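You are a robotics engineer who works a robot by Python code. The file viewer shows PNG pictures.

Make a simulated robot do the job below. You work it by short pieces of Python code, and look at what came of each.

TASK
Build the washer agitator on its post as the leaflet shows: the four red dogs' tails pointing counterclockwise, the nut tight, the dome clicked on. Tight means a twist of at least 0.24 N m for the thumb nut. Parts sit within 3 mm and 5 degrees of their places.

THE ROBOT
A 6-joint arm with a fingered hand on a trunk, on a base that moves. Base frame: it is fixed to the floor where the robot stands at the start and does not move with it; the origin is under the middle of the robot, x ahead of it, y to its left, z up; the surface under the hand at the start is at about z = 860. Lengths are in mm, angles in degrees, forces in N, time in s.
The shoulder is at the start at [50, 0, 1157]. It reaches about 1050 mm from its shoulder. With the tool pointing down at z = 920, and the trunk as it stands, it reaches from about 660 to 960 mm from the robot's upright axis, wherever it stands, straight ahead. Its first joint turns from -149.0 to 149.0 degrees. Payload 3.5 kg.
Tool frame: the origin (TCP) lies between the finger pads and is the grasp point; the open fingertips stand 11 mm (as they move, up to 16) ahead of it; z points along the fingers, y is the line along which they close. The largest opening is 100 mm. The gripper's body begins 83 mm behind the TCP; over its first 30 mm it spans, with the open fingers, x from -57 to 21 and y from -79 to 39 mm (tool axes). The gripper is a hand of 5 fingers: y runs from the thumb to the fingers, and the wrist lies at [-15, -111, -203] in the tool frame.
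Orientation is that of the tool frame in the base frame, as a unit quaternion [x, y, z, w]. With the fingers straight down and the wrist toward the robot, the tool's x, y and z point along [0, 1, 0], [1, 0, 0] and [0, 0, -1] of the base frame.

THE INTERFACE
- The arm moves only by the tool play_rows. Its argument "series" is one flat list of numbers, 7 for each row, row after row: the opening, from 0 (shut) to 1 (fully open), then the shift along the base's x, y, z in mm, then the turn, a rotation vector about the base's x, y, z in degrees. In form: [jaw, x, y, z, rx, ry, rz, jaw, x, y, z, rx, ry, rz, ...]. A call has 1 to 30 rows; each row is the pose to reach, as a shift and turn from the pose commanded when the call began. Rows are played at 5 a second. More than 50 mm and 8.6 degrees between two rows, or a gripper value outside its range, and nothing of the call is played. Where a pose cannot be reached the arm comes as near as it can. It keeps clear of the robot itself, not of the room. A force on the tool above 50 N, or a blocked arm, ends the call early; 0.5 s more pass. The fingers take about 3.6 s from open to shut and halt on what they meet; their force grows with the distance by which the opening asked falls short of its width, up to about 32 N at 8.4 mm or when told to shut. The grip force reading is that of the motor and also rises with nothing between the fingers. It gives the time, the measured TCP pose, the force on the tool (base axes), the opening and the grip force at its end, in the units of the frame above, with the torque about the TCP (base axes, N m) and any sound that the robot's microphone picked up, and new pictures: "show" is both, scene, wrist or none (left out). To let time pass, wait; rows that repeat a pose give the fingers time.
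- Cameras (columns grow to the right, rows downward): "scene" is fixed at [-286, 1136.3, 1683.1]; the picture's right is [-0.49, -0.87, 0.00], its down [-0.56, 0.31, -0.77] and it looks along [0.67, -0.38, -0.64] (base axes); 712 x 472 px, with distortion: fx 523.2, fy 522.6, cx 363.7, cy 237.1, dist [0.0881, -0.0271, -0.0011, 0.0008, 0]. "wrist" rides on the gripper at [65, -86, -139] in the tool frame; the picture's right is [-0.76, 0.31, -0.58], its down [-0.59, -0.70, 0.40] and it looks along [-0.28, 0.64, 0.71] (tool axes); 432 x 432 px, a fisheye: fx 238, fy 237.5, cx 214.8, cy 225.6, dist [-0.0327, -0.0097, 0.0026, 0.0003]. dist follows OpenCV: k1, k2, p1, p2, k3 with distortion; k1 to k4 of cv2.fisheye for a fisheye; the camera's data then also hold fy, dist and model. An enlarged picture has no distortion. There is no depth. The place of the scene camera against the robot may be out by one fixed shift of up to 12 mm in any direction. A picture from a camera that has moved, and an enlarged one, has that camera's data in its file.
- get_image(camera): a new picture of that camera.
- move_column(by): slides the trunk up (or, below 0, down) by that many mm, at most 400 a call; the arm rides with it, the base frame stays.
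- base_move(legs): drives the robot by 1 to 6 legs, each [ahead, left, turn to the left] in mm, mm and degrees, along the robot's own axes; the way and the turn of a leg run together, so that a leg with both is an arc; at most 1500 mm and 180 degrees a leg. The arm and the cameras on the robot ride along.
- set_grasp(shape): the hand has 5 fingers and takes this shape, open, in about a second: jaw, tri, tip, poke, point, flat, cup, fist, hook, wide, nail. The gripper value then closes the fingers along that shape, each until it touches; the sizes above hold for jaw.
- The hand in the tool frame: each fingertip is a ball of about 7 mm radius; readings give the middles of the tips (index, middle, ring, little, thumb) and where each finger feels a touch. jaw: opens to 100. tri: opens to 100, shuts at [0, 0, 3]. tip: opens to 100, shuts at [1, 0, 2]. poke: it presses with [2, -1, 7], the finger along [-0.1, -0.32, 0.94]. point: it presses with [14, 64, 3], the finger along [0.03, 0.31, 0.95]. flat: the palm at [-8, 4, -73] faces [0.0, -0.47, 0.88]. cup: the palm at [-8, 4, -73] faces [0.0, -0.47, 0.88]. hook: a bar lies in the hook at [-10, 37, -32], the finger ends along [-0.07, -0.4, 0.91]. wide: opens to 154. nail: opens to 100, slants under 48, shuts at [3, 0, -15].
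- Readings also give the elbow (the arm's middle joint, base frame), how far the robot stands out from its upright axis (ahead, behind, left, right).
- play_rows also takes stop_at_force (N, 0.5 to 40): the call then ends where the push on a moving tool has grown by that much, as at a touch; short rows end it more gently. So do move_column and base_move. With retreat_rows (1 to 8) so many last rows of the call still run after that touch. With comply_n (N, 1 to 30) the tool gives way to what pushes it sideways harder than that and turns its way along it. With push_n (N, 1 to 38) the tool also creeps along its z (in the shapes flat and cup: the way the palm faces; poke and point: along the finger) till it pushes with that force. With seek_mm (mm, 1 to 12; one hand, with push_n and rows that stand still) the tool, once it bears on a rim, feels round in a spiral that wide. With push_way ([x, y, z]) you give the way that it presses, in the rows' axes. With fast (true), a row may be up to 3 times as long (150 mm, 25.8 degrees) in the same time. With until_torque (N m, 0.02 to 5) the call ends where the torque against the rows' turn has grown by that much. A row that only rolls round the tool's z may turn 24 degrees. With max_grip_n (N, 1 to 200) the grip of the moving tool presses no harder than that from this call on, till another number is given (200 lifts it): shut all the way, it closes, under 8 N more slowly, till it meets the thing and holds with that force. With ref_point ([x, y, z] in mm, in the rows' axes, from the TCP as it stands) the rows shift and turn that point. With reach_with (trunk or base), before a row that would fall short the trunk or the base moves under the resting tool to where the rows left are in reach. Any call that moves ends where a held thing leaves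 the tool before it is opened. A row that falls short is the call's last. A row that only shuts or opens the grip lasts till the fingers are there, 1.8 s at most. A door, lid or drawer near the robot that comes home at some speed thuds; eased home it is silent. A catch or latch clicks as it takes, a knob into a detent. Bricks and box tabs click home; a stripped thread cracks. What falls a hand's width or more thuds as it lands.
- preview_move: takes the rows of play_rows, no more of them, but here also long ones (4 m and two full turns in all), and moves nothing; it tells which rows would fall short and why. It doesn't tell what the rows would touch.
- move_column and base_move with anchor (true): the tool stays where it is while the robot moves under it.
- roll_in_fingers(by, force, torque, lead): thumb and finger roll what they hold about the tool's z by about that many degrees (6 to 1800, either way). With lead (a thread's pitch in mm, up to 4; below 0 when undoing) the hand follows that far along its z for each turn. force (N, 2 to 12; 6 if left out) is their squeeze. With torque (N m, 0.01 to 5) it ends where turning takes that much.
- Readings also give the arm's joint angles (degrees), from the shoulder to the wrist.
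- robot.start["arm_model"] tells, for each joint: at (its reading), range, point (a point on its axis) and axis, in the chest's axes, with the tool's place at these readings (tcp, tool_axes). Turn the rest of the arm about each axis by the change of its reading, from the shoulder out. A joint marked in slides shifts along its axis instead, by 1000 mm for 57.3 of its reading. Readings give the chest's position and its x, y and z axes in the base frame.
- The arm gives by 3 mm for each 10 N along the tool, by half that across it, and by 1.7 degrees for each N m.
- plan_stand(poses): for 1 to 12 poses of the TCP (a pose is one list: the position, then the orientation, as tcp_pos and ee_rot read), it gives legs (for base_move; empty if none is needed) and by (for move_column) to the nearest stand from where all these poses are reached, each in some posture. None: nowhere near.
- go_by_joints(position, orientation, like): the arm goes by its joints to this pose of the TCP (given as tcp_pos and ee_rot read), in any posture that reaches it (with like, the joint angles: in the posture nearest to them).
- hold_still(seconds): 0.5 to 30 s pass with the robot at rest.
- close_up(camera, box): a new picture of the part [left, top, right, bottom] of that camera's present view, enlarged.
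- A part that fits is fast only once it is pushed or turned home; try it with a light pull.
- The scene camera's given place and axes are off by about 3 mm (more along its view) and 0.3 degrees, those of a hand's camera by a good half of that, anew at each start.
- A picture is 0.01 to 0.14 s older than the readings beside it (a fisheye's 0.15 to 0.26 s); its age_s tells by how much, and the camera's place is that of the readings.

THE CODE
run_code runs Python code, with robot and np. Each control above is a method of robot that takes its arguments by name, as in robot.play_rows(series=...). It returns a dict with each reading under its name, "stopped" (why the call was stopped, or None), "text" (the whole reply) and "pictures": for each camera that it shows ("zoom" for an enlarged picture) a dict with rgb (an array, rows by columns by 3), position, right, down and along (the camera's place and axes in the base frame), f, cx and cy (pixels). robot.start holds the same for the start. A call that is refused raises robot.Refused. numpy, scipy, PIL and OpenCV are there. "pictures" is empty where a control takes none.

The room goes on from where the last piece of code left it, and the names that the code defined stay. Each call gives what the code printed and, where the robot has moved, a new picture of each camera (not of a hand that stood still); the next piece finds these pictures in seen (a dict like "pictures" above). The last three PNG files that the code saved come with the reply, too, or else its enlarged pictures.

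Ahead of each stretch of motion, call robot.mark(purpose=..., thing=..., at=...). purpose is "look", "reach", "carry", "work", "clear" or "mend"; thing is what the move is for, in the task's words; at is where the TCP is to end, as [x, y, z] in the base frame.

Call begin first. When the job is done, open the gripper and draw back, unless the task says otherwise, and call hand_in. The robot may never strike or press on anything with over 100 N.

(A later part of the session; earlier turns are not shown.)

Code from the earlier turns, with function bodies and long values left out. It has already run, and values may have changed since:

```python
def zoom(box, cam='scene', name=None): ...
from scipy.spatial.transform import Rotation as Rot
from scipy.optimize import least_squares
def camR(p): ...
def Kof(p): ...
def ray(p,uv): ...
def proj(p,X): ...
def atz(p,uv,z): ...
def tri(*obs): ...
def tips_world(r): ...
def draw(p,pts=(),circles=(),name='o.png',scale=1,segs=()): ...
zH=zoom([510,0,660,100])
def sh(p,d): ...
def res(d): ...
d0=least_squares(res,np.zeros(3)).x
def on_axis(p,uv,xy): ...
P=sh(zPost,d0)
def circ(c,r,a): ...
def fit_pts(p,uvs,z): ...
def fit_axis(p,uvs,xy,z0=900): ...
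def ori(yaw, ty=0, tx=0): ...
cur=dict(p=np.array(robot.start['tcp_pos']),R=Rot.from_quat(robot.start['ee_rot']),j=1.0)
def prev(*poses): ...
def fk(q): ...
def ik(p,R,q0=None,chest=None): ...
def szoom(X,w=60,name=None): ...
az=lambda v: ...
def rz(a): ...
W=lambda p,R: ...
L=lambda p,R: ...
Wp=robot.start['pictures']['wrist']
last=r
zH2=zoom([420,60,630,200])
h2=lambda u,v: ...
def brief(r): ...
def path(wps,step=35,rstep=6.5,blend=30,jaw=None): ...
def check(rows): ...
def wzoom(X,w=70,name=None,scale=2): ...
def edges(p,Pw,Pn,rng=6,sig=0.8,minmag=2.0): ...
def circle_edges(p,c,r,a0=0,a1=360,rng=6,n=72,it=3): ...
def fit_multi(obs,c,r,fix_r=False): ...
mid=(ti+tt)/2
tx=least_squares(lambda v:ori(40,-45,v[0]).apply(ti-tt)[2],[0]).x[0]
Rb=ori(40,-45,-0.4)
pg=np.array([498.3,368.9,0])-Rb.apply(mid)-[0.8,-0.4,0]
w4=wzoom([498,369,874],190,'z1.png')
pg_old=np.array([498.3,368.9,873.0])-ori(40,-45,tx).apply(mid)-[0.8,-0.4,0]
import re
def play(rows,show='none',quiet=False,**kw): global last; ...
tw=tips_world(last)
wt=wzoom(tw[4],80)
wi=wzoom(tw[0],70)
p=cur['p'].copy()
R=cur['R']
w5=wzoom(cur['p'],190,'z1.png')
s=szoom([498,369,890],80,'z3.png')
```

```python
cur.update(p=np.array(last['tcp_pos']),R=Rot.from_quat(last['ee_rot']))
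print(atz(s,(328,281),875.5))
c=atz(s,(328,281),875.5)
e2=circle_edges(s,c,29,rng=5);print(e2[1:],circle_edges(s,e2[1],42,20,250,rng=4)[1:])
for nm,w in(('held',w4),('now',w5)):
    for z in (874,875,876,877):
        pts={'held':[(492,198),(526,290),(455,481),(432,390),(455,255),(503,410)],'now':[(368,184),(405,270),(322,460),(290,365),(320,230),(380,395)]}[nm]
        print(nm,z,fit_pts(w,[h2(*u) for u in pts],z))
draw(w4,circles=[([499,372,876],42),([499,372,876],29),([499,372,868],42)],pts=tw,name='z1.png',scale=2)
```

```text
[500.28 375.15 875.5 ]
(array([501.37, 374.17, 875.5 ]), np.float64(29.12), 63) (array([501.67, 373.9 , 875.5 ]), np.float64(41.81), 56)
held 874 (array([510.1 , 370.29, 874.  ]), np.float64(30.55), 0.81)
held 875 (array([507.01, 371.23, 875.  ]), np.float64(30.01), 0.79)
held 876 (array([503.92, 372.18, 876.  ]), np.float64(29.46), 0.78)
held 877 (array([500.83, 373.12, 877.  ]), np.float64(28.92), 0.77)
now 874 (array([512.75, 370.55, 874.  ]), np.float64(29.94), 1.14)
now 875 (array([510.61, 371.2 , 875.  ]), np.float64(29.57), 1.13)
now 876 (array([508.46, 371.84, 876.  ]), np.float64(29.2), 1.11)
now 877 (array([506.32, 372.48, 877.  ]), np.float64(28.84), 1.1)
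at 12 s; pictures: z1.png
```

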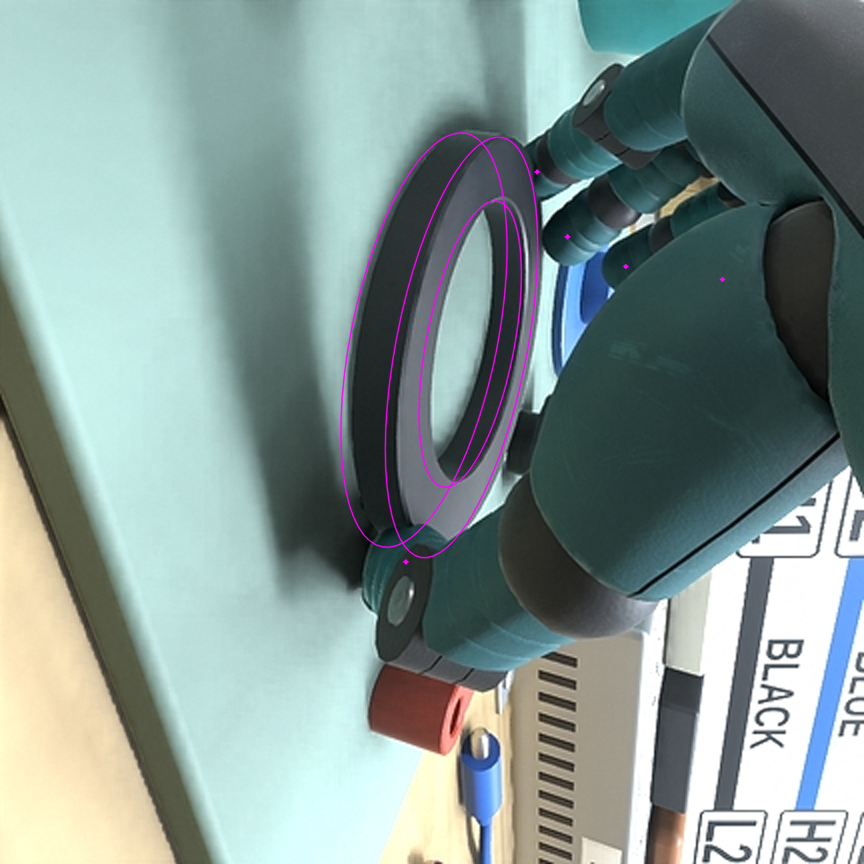

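```python
robot.mark(purpose='mend',thing='black ring',at=[499,371,879])
Rb=ori(40,-45,-0.9);pg=np.array([501.2,373.0,0])-Rb.apply([1.8,2,2.2]);pg[2]=879.6
r=play([(0.97,pg+[0,0,20],Rb),(0.97,pg+[0,0,10],Rb),(0.97,pg+[0,0,3],Rb),(0.97,pg,Rb),(0.66,pg,Rb),(0.66,pg,Rb)],max_grip_n=14)
print(tips_world(last))
w4=wzoom([498,369,874],190,'z1.png')
```

```text
t: 15.0 | tcp_pos: [499.8, 371.9, 880.9] | ee_rot: [0.392, 0.836, -0.156, 0.351] | ft_force: [0.9, -0.2, 3.3] | mean force: [-0.69, -0.46, 2.35] | torque: [0.06, -0.04, 0.02] | width: 70.1 | grasp_force: 7.9 | shape: jaw | fingertips: [[5.4, 46.6, 3.5], [-10.2, 38.2, 4.6], [-27.0, 36.1, 1.2], [-43.0, 37.1, -14.5], [-1.0, -46.3, 3.2]] | touch: [[7.9, 39.8, -2.4], -, -, -, [-0.8, -40.2, 3.0]] | joint angles: [-1.6, 77.0, 0.0, 4.2, -10.7, -21.0, -45.8] | joints allow a turn about the tool's z of: [0.0, -150.0]
err [ 0.35 -0.    1.3 ] [-0.18 -0.05  0.1 ]
[[534.66 402.98 875.27]
 [535.71 388.47 885.44]
 [540.02 379.77 899.72]
 [540.63 380.09 922.15]
 [466.32 339.82 878.69]]
at 15 s; pictures: scene, wrist, z1.png
```

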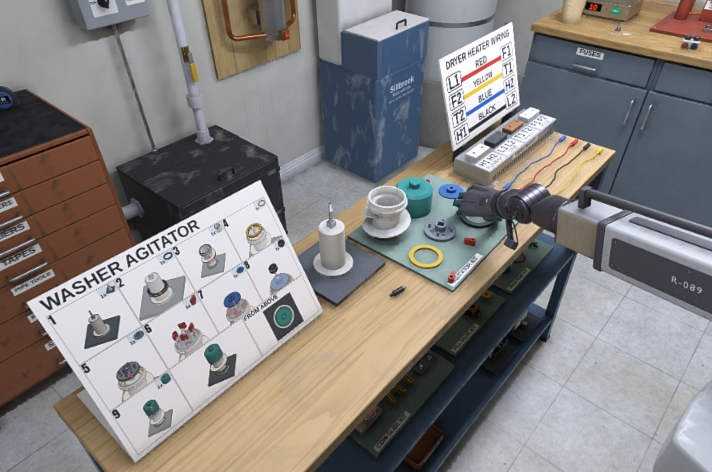

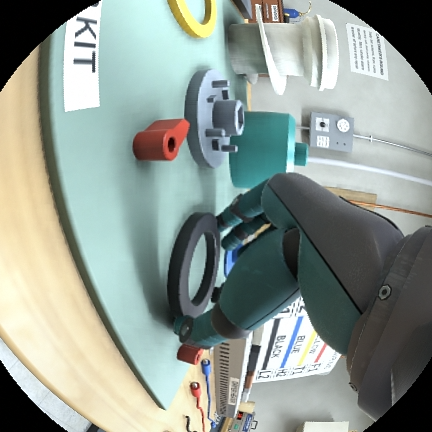

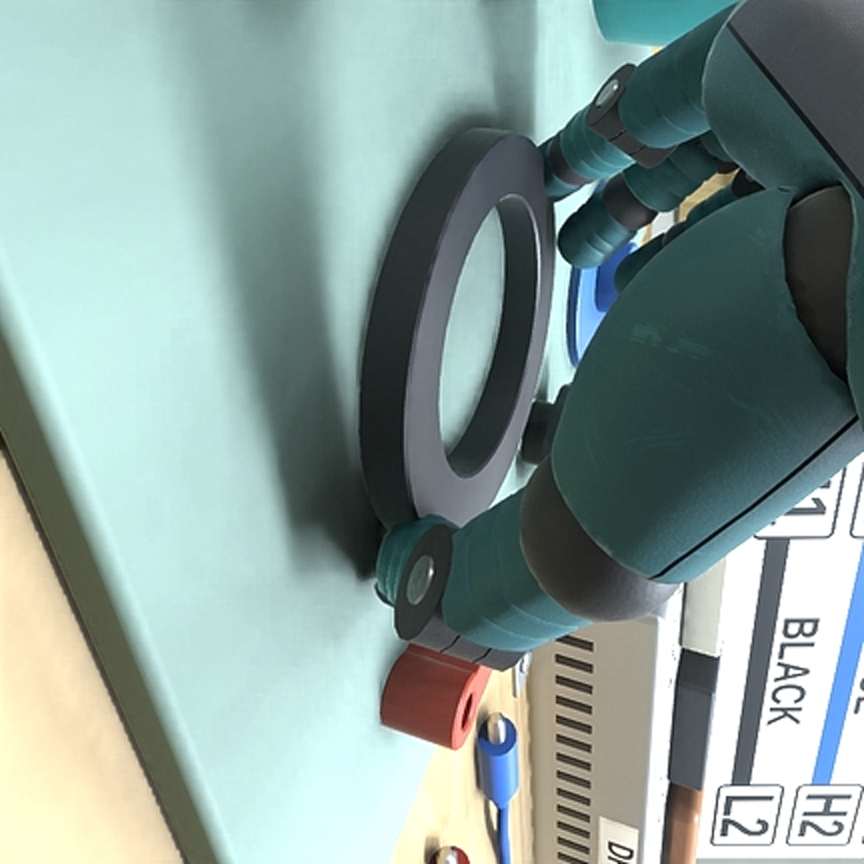

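```python
robot.mark(purpose='carry',thing='black ring',at=[518,769,905])
p=cur['p'].copy();R=cur['R']
r=play([(0.66,p+[0,0,dz],R) for dz in (5,13,25,40)])
w5=wzoom(cur['p'],190,'z1.png')
s=szoom([498,369,905],80,'z3.png')
```

```text
t: 16.3 | tcp_pos: [500.2, 372.2, 919.4] | ee_rot: [0.392, 0.836, -0.157, 0.351] | ft_force: [-0.4, 0.5, -0.9] | torque: [-0.01, 0.01, 0.02] | width: 70.1 | grasp_force: 12.8 | shape: jaw | fingertips: [[5.4, 45.4, 2.9], [-10.5, 41.2, 4.6], [-27.0, 36.1, 1.2], [-43.0, 37.1, -14.5], [1.2, -47.0, 3.7]] | touch: [[7.2, 38.9, -0.2], -, -, -, [1.3, -41.3, 4.0]] | joint angles: [-1.6, 81.1, 0.0, 3.8, -9.1, -25.2, -47.7] | joints allow a turn about the tool's z of: [0.0, -150.0]
err [ 0.75  0.3  -0.2 ] [-0.27 -0.    0.06]
at 16 s; pictures: scene, wrist, z1.png, z3.png
```

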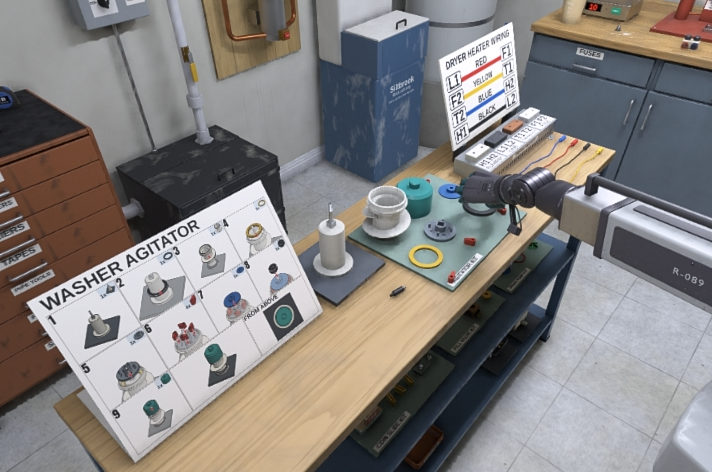

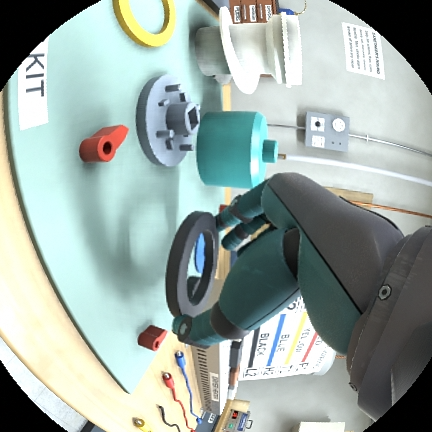

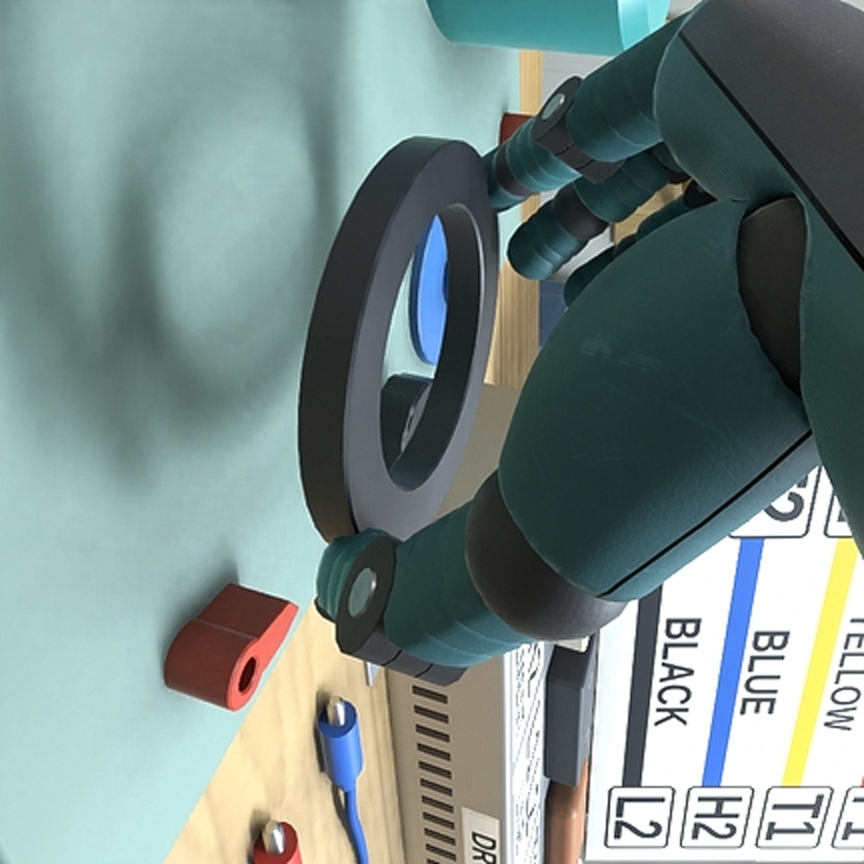

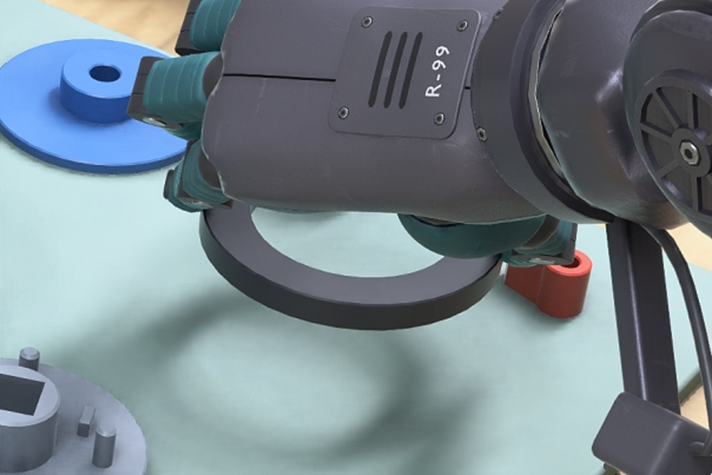

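```python
rows=path([([485,480,1020],ori(55,-45,-0.9)),([500,660,1072],ori(80,-45,-0.9)),([519,768.5,1072],ori(95,-45,-0.9))],step=32);check(rows)
r=play(rows)
w6=wzoom([519,768,1030],220,'z1.png')
w6b=wzoom([519,768,1015],110,'z2.png')
s6=szoom([518,769,1030],100,'z3.png')
```

```text
15 rows; bad [] min [-23.09  82.43   0.     2.81  -6.79 -48.3  -98.55] max [ -2.51  96.48   0.    10.58  32.72 -26.34 -50.16]
t: 20.5 | tcp_pos: [519.1, 767.8, 1070.7] | ee_rot: [-0.039, 0.922, 0.024, 0.384] | ft_force: [-0.4, 0.0, -0.6] | torque: [0.01, -0.01, 0.0] | width: 64.0 | grasp_force: 3.1 | shape: jaw | fingertips: [[6.5, 46.2, 2.1], [-10.5, 38.9, 4.1], [-26.5, 35.0, 0.8], [-42.6, 34.7, -13.2], [0.9, -44.4, 4.0]] | touch: [[6.1, 41.2, 0.4], -, -, -, [1.9, -39.5, 5.3]] | joint angles: [-22.8, 95.8, 0.0, 10.6, 33.2, -48.3, -99.4] | joints allow a turn about the tool's z of: [40.0, -110.0]
err [ 0.1 -0.7 -1.3] [-0.06 -0.27  0.18]
at 21 s; pictures: scene, wrist, z1.png, z2.png, z3.png
```

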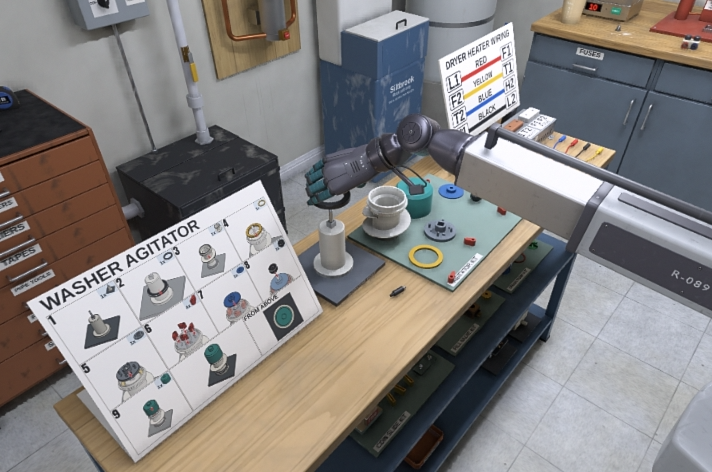

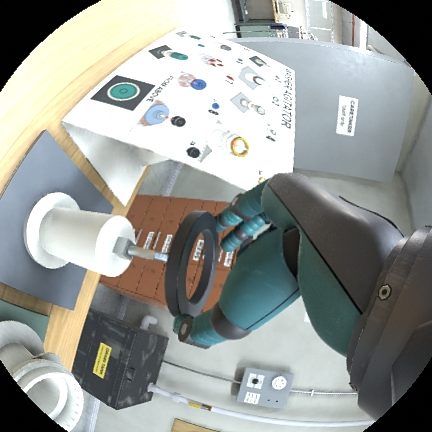

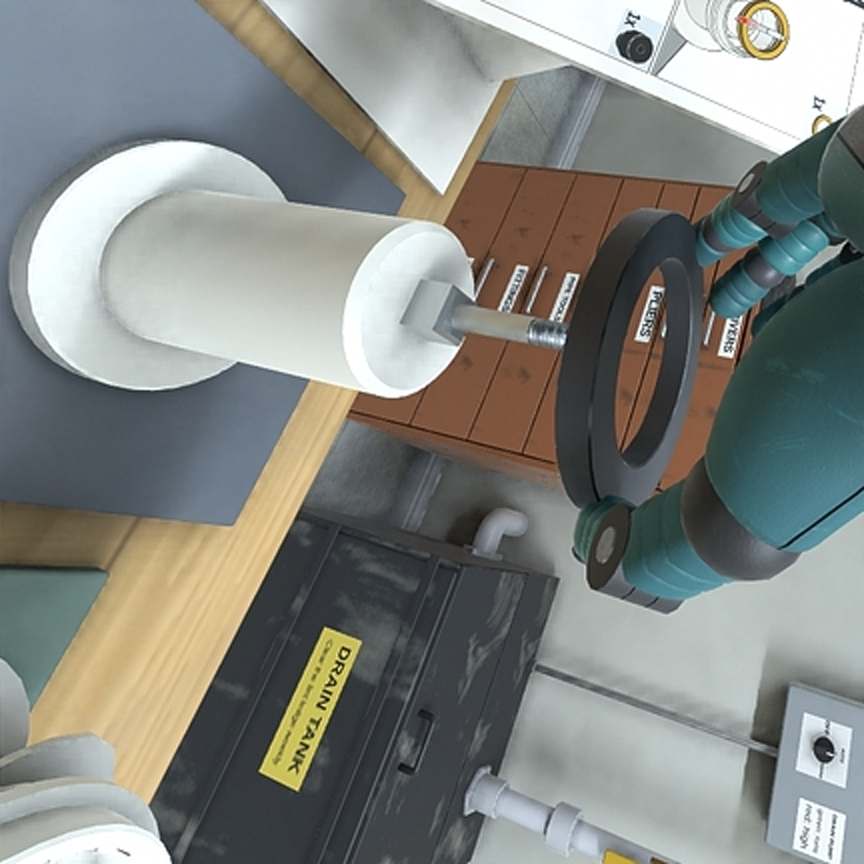

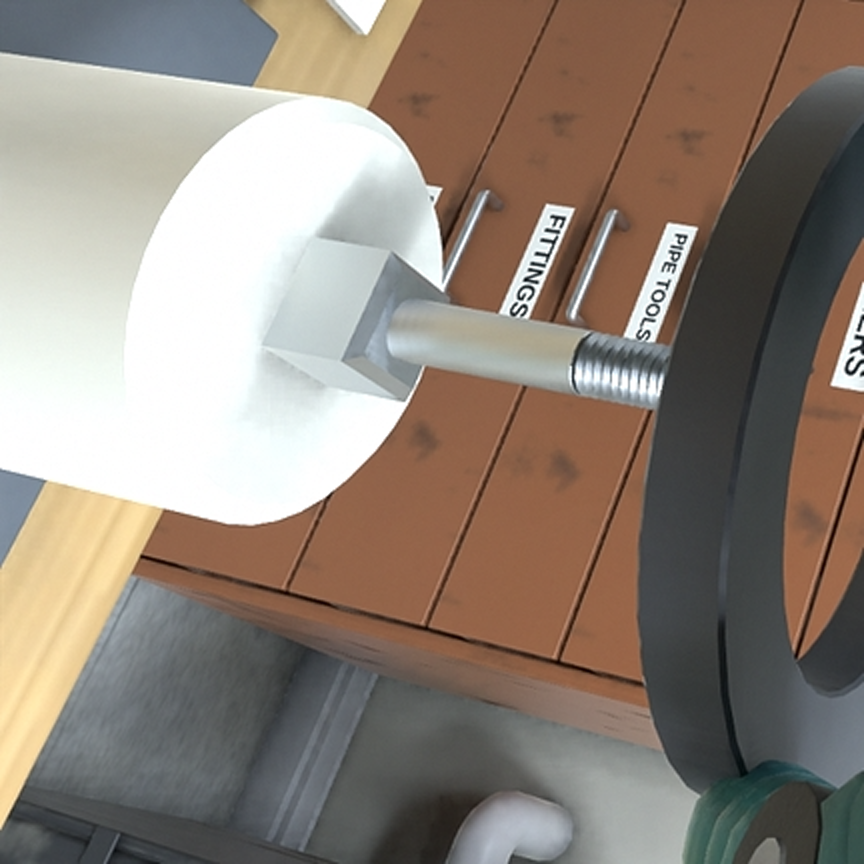

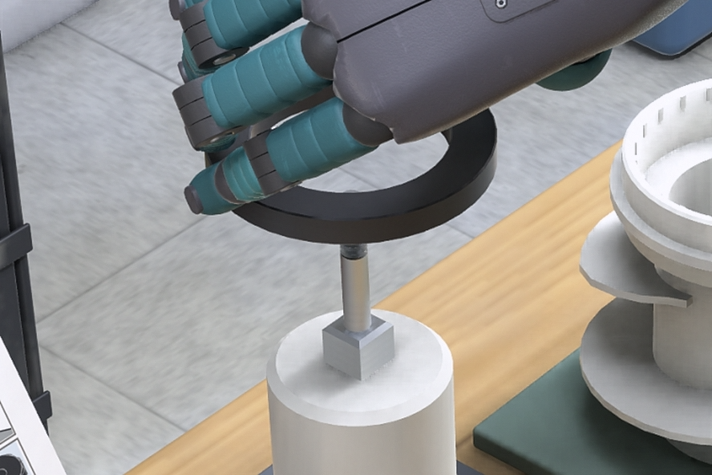

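```python
def axis_xy(*obs):
    Aa=[];b=[]
    for p,uv in obs:
        o,d=ray(p,uv);n=np.array([-d[1],d[0]]);n/=np.linalg.norm(n);Aa.append(n);b.append(n@o[:2])
    x=np.linalg.lstsq(np.array(Aa),np.array(b),rcond=None)[0];return x,np.array(Aa)@x-b
print(axis_xy((w6b,h2(577,364)),(w6b,h2(400,331)),(s6,(354.5,257)),(s6,(357,320)),(P,(340,54))))
print('sq corner',tri((w6b,h2(390,250)),(s6,(360,347))),tri((w6b,h2(314,238)),(s6,(362,380))))
def ring3(c,n,r,a):
    n=np.array(n,float);n/=np.linalg.norm(n);u=np.cross([0,1,0],n);u/=np.linalg.norm(u);v=np.cross(n,u)
    return np.array(c)+r*(np.cos(a)[:,None]*u+np.sin(a)[:,None]*v)
def fit_body(obs,c0,n0=(0,0),wn=0.0):
    """obs: (pic, uvs, radius, height along axis); returns centre, normal"""
    rs=[(np.array(p['position']),np.array([ray(p,u)[1] for u in E]),r,h) for p,E,r,h in obs];a=np.linspace(0,2*np.pi,1441)
    def f(v):
        n=np.array([v[3],v[4],1.]);n/=np.linalg.norm(n);out=[]
        for o,d,r,h in rs:
            c=v[:3]+h*n;X=o+d*(((c-o)@n)/(d@n))[:,None];e=X-c;l=np.linalg.norm(e,axis=1);e/=l[:,None];t=np.cross(n,e);m=np.cross(t,d);m/=np.linalg.norm(m,axis=1)[:,None]
            out.append((l-r)*abs((m*e).sum(1)))
        return np.r_[np.concatenate(out),wn*(v[3:]-n0)]
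    s=least_squares(f,np.r_[c0,n0],loss='soft_l1',f_scale=0.2,x_scale=[1,1,1,.02,.02]);n=np.array([s.x[3],s.x[4],1.]);return s.x[:3],n/np.linalg.norm(n),round(float(np.std(s.fun)),2)
ob=[(w6,[h2(*u) for u in [(671,258),(689,330),(630,466),(614,400),(635,310),(668,410)]],29,0),(s6,[(300,186),(350,192),(400,184),(435,163)],29,0),(s6,[(270,231),(350,244),(420,232),(470,206),(494,170)],41.7,-8),(w6,[h2(*u) for u in [(556,400),(570,320),(600,245),(562,470)]],41.7,-8)]
c,n,e=fit_body(ob,[519,768,1065]);print(c,np.degrees(n),e,c-last['tcp_pos'])
a=np.linspace(0,2*np.pi,90)
draw(w6,segs=[ring3(c,n,29,a),ring3(c,n,41.7,a),ring3(c-8*n,n,41.7,a)],name='z1.png',scale=2)
print(tips_world(last))
```

```text
(array([517.65, 769.89]), array([-0.06,  0.06,  0.08, -0.12,  0.03]))
sq corner (array([507.45, 774.33, 998.59]), [0.37, 0.37]) (array([507.52, 774.37, 986.46]), [0.75, 0.75])
[ 517.77  769.04 1066.25] [ 1.27  0.08 57.28] 0.42 [-1.33  1.24 -4.45]
[[ 511.85  813.61 1065.27]
 [ 525.85  807.4  1075.83]
 [ 535.1   804.13 1089.46]
 [ 536.54  803.65 1110.74]
 [ 525.31  723.84 1066.61]]
at 21 s; pictures: z1.png
```

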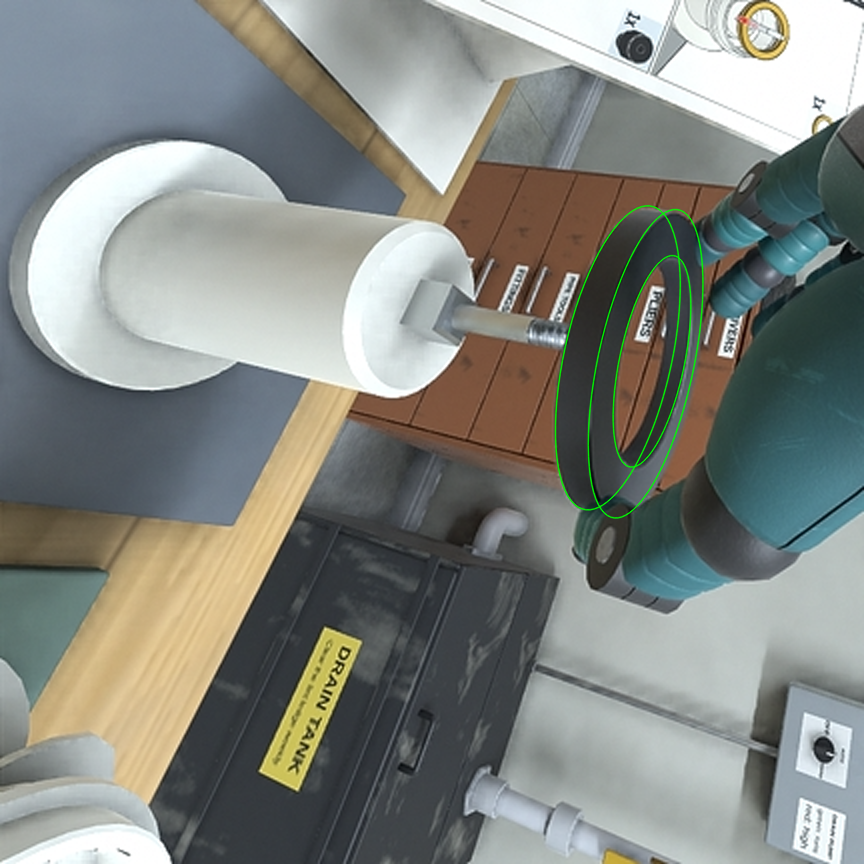

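```python
POST=np.array([517.65,769.9])
p=cur['p']+[0,0.8,0];R=cur['R']
r=play([(0.66,[p[0],p[1],z],R) for z in (1060,1040,1020,1006)],quiet=True)
if not r['stopped']:
    r=play([(0.66,[p[0],p[1],z],R) for z in np.arange(1001,899,-5)],stop_at_force=3)
w7=wzoom(cur['p']+[0,0,20],240,'z1.png')
s7=szoom([518,769,950],130,'z3.png')
```

```text
t: 21.9 | tcp_pos: [518.3, 769.1, 1005.7] | ee_rot: [-0.038, 0.922, 0.023, 0.384] | ft_force: [-0.3, 0.2, -0.3] | torque: [0.02, 0.05, 0.01] | width: 67.1 | grasp_force: 0.1 | shape: jaw | fingertips: [[5.9, 38.7, 4.3], [-11.7, 39.8, 3.1], [-27.2, 40.6, 1.4], [-42.5, 40.9, -15.2], [0.2, -40.3, 3.4]] | joint angles: [-22.9, 90.1, 0.0, 10.4, 36.2, -43.5, -103.7] | joints allow a turn about the tool's z of: [40.0, -110.0] | stopped in row 4: the held thing left the tool; the commanded pose is now the measured one
err [-0.7 -0.2  0. ] [-0.12 -0.27  0.03]
at 22 s; pictures: scene, wrist, z1.png, z3.png
```

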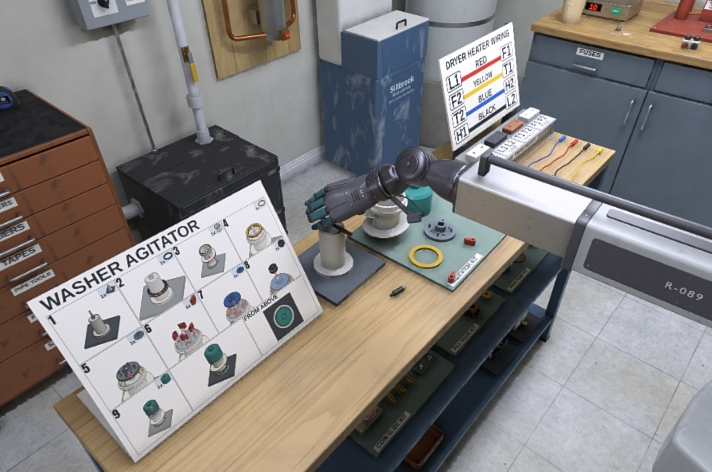

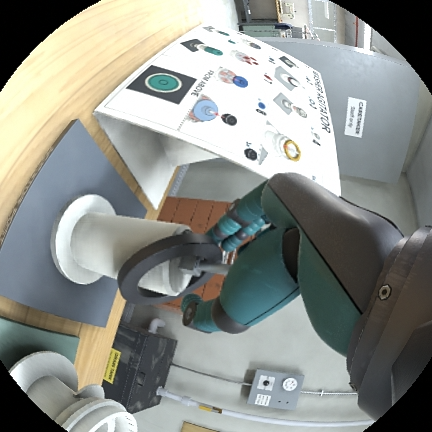

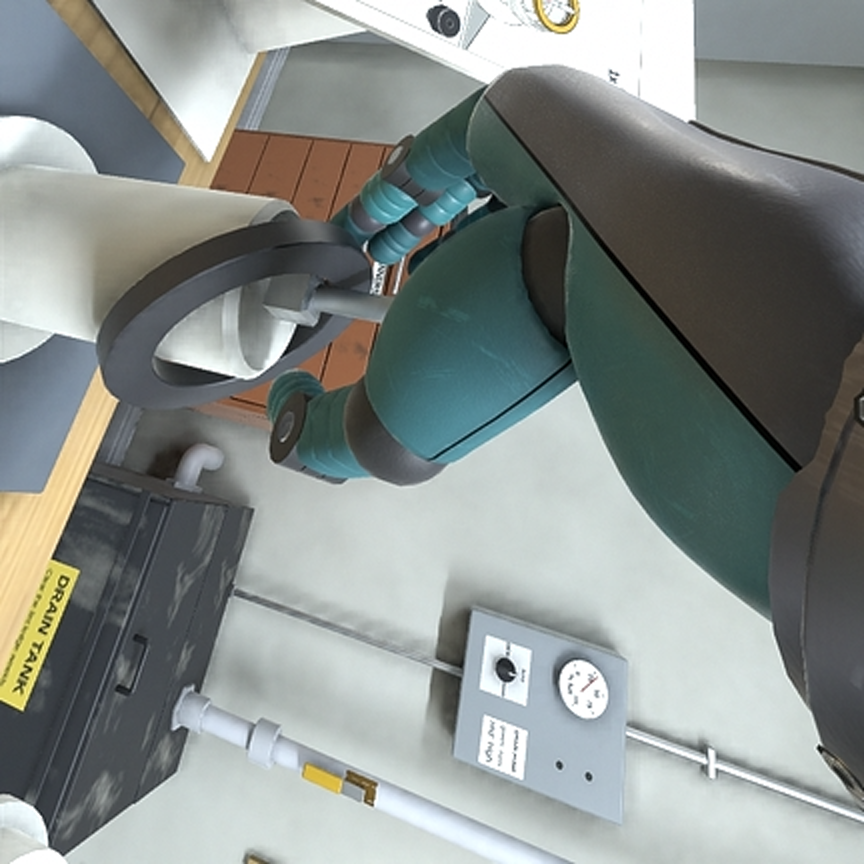

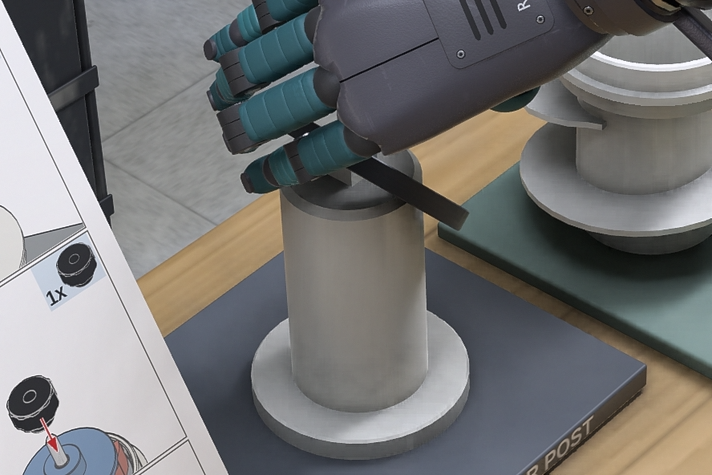

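```python
cur.update(p=np.array(last['tcp_pos']),R=Rot.from_quat(last['ee_rot']))
w7=wzoom([513,760,988],140,'z1.png')
s7=szoom([515,765,988],65,'z3.png')
print(tips_world(last))
```

```text
[[ 513.8   807.65  999.  ]
 [ 525.21  809.58 1012.35]
 [ 534.82  811.07 1024.57]
 [ 533.81  810.98 1047.12]
 [ 524.1   729.19 1002.63]]
at 22 s; pictures: z1.png, z3.png
```

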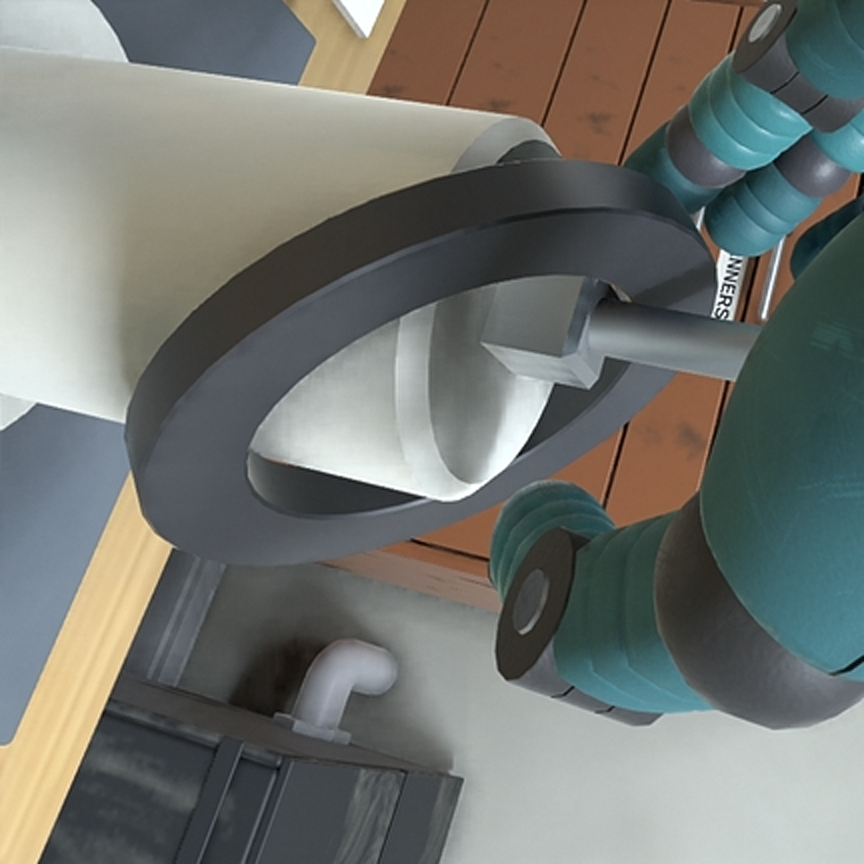

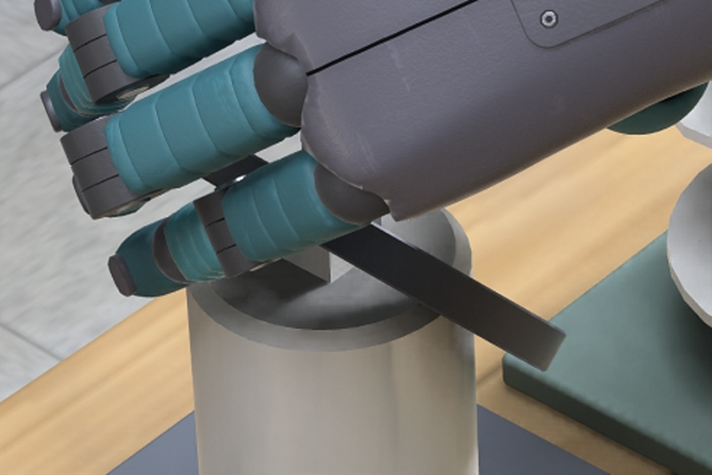

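```python
ob=[(w7,[h2(*u) for u in [(249,465),(320,515),(300,385),(400,317),(500,284),(570,275),(400,505)]],29,0),(w7,[h2(*u) for u in [(126,430),(170,345),(260,258),(400,190),(560,157)]],41.7,-8),(w7,[h2(*u) for u in [(170,545),(260,566),(400,541),(600,440),(716,270)]],41.7,0),(s7,[(565,336)],41.7,0),(s7,[(546,371)],41.7,-8)]
def fit_body2(obs,c0,n0):
    a=np.linspace(0,2*np.pi,720)
    def f(v):
        n=np.array([v[3],v[4],1.]);n/=np.linalg.norm(n);out=[]
        for p,E,r,h in obs:
            U=proj(p,ring3(v[:3]+h*n,n,r,a));k=((v[:3]-p['position'])@p['along'])/p['f'];A_=U[:-1];d=U[1:]-A_
            for u in E:
                t=np.clip(((u-A_)*d).sum(1)/(d*d).sum(1),0,1);out.append(np.linalg.norm(A_+t[:,None]*d-u,axis=1).min()*k)
        return out
    s=least_squares(f,np.r_[c0,n0],x_scale=[1,1,1,.02,.02]);n=np.array([s.x[3],s.x[4],1.]);return s.x[:3],n/np.linalg.norm(n),round(float(np.sqrt(np.mean(s.fun**2))),2)
c,n,e=fit_body2(ob,[508,755,992],(-0.5,-0.5));print(c,n,e,az(n),np.degrees(np.arccos(n[2])))
a=np.linspace(0,2*np.pi,90)
sg=[ring3(c,n,29,a),ring3(c,n,41.7,a),ring3(c-8*n,n,41.7,a)]
draw(w7,segs=sg,name='z1.png',scale=2);draw(s7,segs=sg,name='z2.png')
for s_ in sg: print(s_[s_[:,2].argmin()],s_[s_[:,2].argmax()])
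```

```text
[522.85 755.57 982.2 ] [ 0.24 -0.71  0.67] 0.58 -71.34056843114016 48.24314672929016
[528.26 737.02 960.57] [ 516.47  773.8  1003.83]
[530.63 728.9  951.1 ] [ 513.68  781.79 1013.31]
[528.72 734.55 945.78] [ 511.77  787.44 1007.98]
at 22 s; pictures: z1.png, z2.png
```

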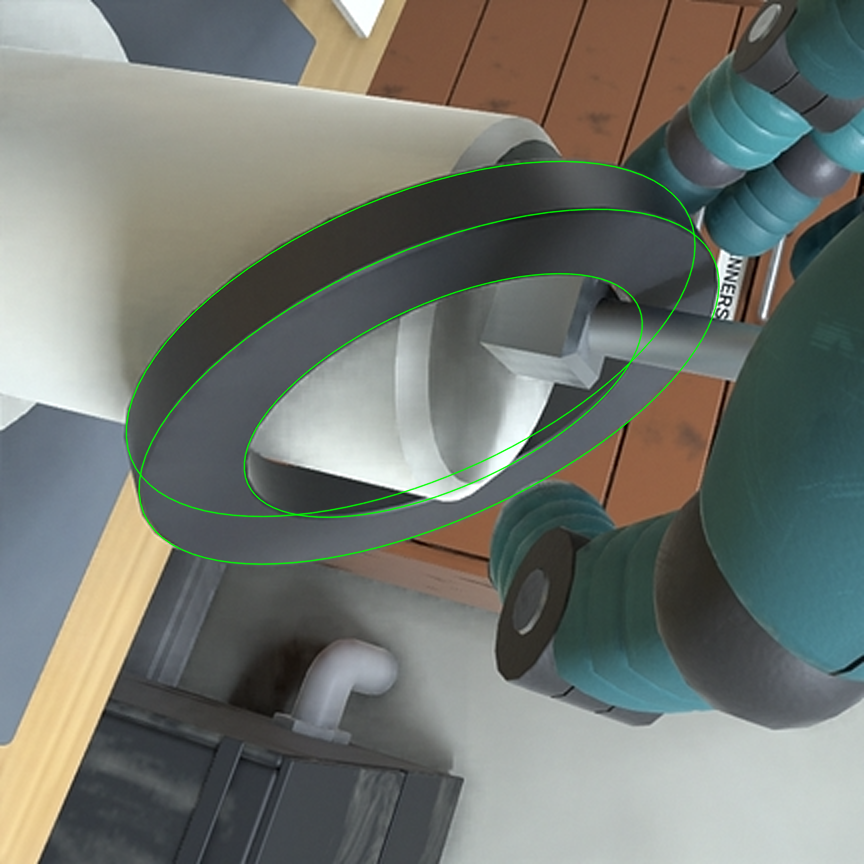

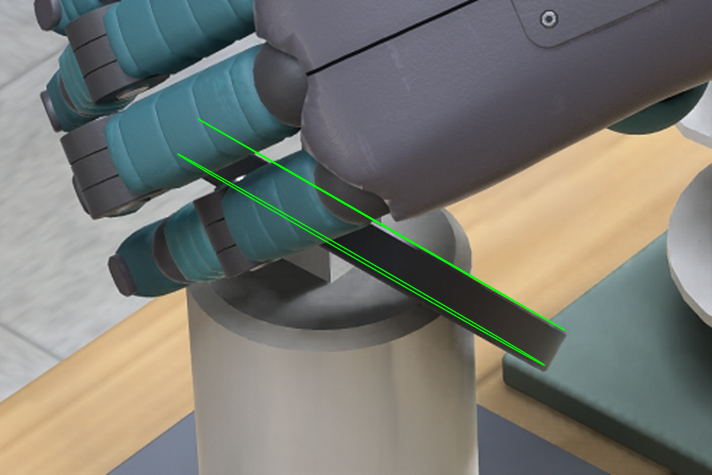

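```python
Rs=Rot.from_quat(robot.start['ee_rot']);ps=np.array(robot.start['tcp_pos'])
def to_tool(p,tcp,R):
    q=dict(p);q['position']=R.inv().apply(np.array(p['position'])-tcp)
    for k in('right','down','along'):q[k]=R.inv().apply(p[k])
    return q
T1=to_tool(sh(zH,d0),ps,Rs);T2=to_tool(sh(zH2,d0),np.array([189.5,674.7,1271.6]),Rs);TW=to_tool(Wp,ps,Rs)
k=lambda u,v:(u/1.5,v/1.5)
for nm,a,b,w in (('cmc',(450,108),(445,315),(288,252)),('mcp',(487,275),(485,482),(230,315)),('ip',(497,412),(503,608),(195,340)),('tip',(475,495),(484,681),(177,340)),('iPIP',(224,240),(243,390),(251,200)),('iMCP',(285,112),(280,295),(282,195))):
    print(nm,tri((T1,k(*a)),(T2,k(*b)),(TW,w)))
```

```text
cmc (array([ 14.44, -30.88, -95.2 ]), [0.83, 2.55, 1.82])
mcp (array([  2.13, -44.33, -52.51]), [0.8, 1.75, 2.08])
ip (array([ -3.47, -54.42, -17.65]), [0.65, 1.49, 1.75])
tip (array([ -2.82, -54.53,   5.42]), [0.7, 1.11, 1.49])
iPIP (array([  5.48,  47.42, -37.49]), [1.97, 2.32, 4.26])
iMCP (array([  6.52,  32.43, -73.51]), [1.91, 2.68, 1.52])
at 22 s; pictures: none, as the robot has not moved
```

```python
u=lambda a:np.array([np.cos(np.radians(a)),np.sin(np.radians(a)),0])
Rm=ori(117,-76);TH=np.array([-0.3,-58,2.9])
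def thumb_at(rho,z,lat=5): return np.r_[POST,z]+rho*u(-71)+lat*u(19)-Rm.apply(TH)
robot.mark(purpose='mend',thing='black ring',at=[float(v) for v in thumb_at(42,975)])
rows=path([(thumb_at(57,1000,0),ori(105,-58)),(thumb_at(59,965,0),Rm),(thumb_at(58,936),Rm),(thumb_at(48,934),Rm)],step=14,blend=8,jaw=1.0);check(rows)
print([np.round(p+R.apply([65,-86,-139])) for j,p,R in rows][-1])
r=play(rows)
w7=wzoom([523,750,965],170,'z1.png')
s7=szoom([500,740,950],130,'z3.png');print(tips_world(last))
```

```text
10 rows; bad [6, 7, 8, 9] min [ -22.78   76.02    0.      8.65   39.31  -45.89 -180.22] max [ -17.83   89.51    0.      9.89   88.18  -40.1  -109.07]
[414. 632. 905.]
t: 23.7 | tcp_pos: [509.6, 765.9, 966.7] | ee_rot: [-0.179, 0.78, 0.136, 0.584] | ft_force: [0.2, -0.1, -0.3] | torque: [-0.02, -0.01, -0.03] | width: 99.5 | grasp_force: 0.0 | shape: jaw | fingertips: [[5.2, 54.2, -0.7], [-10.4, 57.0, 4.4], [-27.0, 56.7, 0.9], [-43.4, 52.8, -21.1], [0.3, -58.2, 2.9]] | joint angles: [-18.0, 79.3, 0.0, 9.3, 82.4, -45.1, -172.2] | out of reach, approached as far as the arm can: row 7 (row 7: joint 6 at its end (1 is at the shoulder); short by 8.0 mm and 2.0 degrees) | joints allow a turn about the tool's z of: [20.0, -60.0]
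err [  0.5  -10.61  32.29] [-0.87  2.15 -1.01]
[[ 483.93  813.7   962.07]
 [ 491.06  820.24  975.62]
 [ 492.39  820.5   992.54]
 [ 479.29  809.7  1014.44]
 [ 537.52  714.77  965.42]]
at 24 s; pictures: scene, wrist, z1.png, z3.png
```

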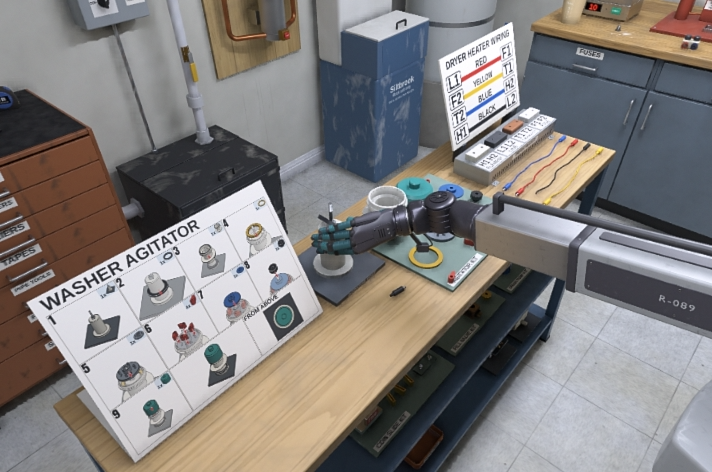

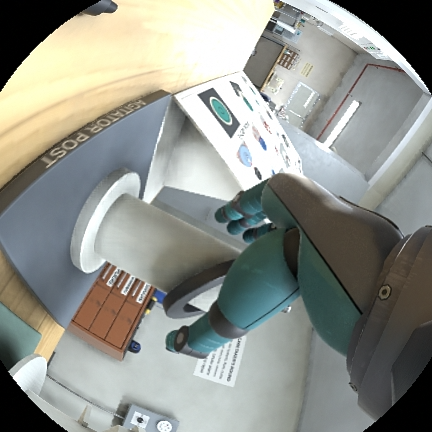

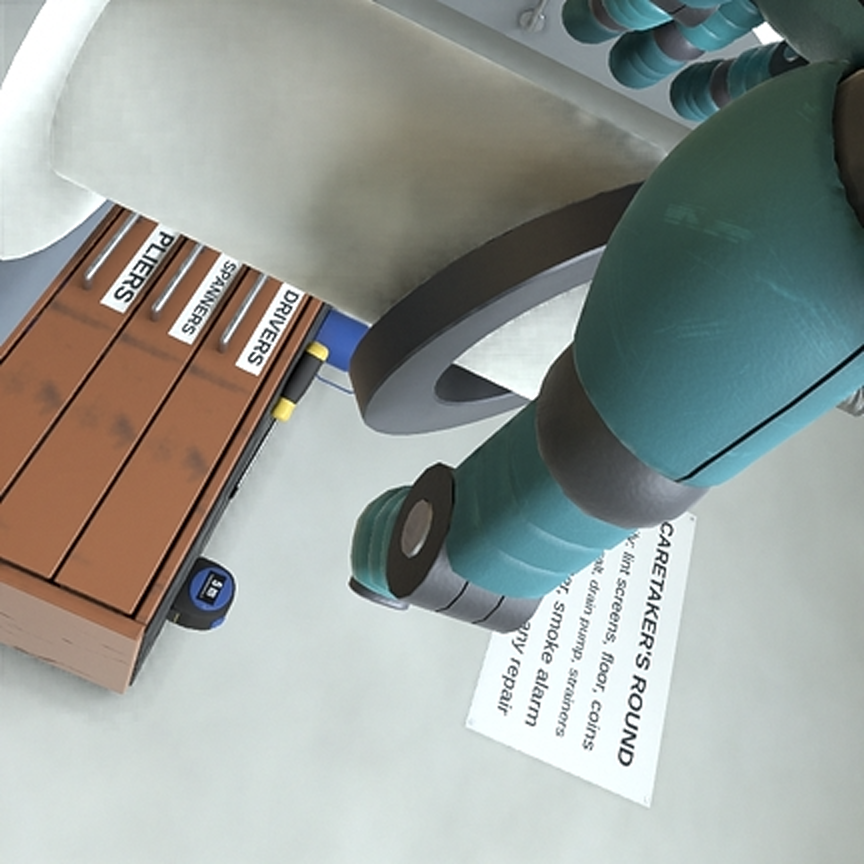

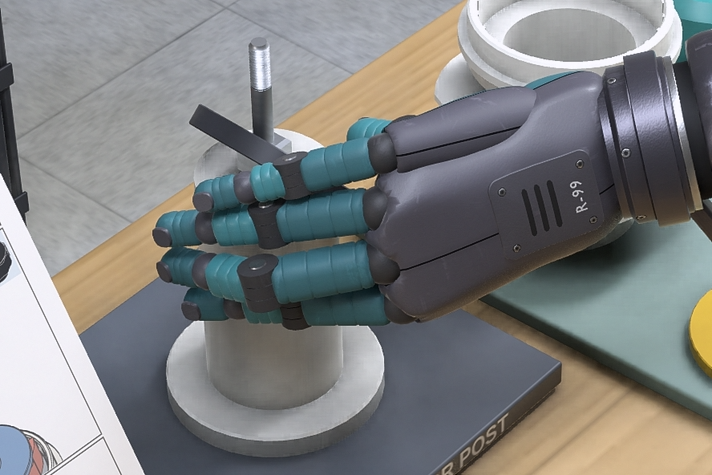

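```python
import ast
print(last['stopped'])
def sync():
    ft=np.array(last['fingertips']);acc=[]
    for k_ in range(5):
        d=np.ones(3)*(k_-2)*0.2
        t=robot.preview_move(series=[float(cur['j'])]+[float(v) for v in d]+[0.,0.,0.])['text']
        acc.append(np.array(ast.literal_eval(t[t.index('[['):t.index(']]')+2]))-d)
    X=np.mean(acc,0);R,_=Rot.align_vectors(X-X.mean(0),ft-ft.mean(0));return X.mean(0)-R.apply(ft.mean(0)),R
p_,R_=sync();print(p_,(R_*Rot.from_quat(last['ee_rot']).inv()).as_rotvec(degrees=True),rows[6][1])
for y,t in ((117,-70),(112,-72),(109,-72),(115,-68)):
    Rm=ori(y,t);print(y,t,[ik(thumb_at(a,b),Rm)[0][-1].round(1) for a,b in ((58,965),(58,934),(42,934),(42,976),(42,905))])
```

```text
None
[509.29 765.63 967.23] [ 0.18 -0.92 -0.07] [508.98 765.09 958.75]
117 -70 [np.float64(-165.8), np.float64(-169.4), np.float64(-169.1), np.float64(-164.1), np.float64(-172.5)]
112 -72 [np.float64(-167.8), np.float64(-172.0), np.float64(-171.7), np.float64(-165.9), np.float64(-175.7)]
109 -72 [np.float64(-166.8), np.float64(-171.4), np.float64(-171.1), np.float64(-164.7), np.float64(-175.4)]
115 -68 [np.float64(-161.5), np.float64(-165.2), np.float64(-164.7), np.float64(-159.6), np.float64(-168.3)]
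at 24 s; pictures: scene, wrist
```

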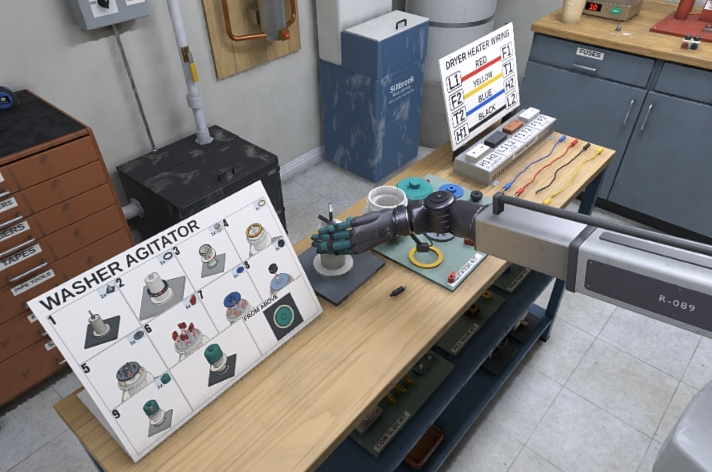

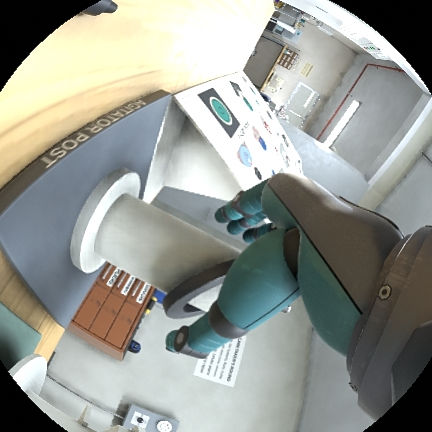

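```python
cur.update(p=np.array(last['tcp_pos']),R=Rot.from_quat(last['ee_rot']))
_play=play
def play(rows,**kw):
    r=_play(rows,**kw)
    if 'is now the measured one' in r['text'] or 'out of reach' in r['text']:
        cur.update(p=np.array(r['tcp_pos']),R=Rot.from_quat(r['ee_rot']));print('!! command reset to measured pose')
    return r
def go(wps,quiet=False,**kw):
    pk={k:kw.pop(k) for k in ('step','rstep','blend','jaw') if k in kw}
    rows=path(wps,**pk);assert check(rows);return play(rows,quiet=quiet,**kw)
Rm=ori(117,-69)
r=go([(thumb_at(57,935,2),Rm),(thumb_at(43,930,2),Rm)],step=14,blend=6,quiet=True)
r=play([(1,thumb_at(42,z,2),Rm) for z in np.arange(934,967,4)],stop_at_force=4)
w7=wzoom([523,750,975],170,'z1.png')
s7=szoom([515,765,985],80,'z3.png');print(tips_world(last))
```

```text
5 rows; bad [] min [ -19.37   77.8     0.      9.33   78.45  -46.18 -171.17] max [ -18.13   79.16    0.      9.93   81.5   -45.11 -167.75]
t: 27.4 | tcp_pos: [504.2, 780.9, 968.0] | ee_rot: [-0.191, 0.801, 0.132, 0.552] | ft_force: [-0.4, -1.8, -0.8] | torque: [0.11, 0.02, 0.0] | width: 99.6 | grasp_force: 0.0 | shape: jaw | fingertips: [[5.2, 54.2, -0.7], [-10.4, 57.0, 4.4], [-27.0, 56.7, 0.9], [-43.4, 52.8, -21.1], [1.4, -59.0, 3.3]] | touch: [-, -, -, -, [-2.1, -54.2, -4.6]] | joint angles: [-19.2, 80.8, 0.0, 9.6, 76.1, -45.7, -164.0] | joints allow a turn about the tool's z of: [60.0, -70.0]
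err [-0.18 -0.34  1.24] [ 0.1  -0.12 -0.15]
[[ 477.49  828.13  963.42]
 [ 485.43  835.28  976.19]
 [ 487.92  836.19  992.95]
 [ 476.55  826.05 1016.1 ]
 [ 533.15  729.43  965.48]]
at 29 s; pictures: scene, wrist, z1.png, z3.png
```

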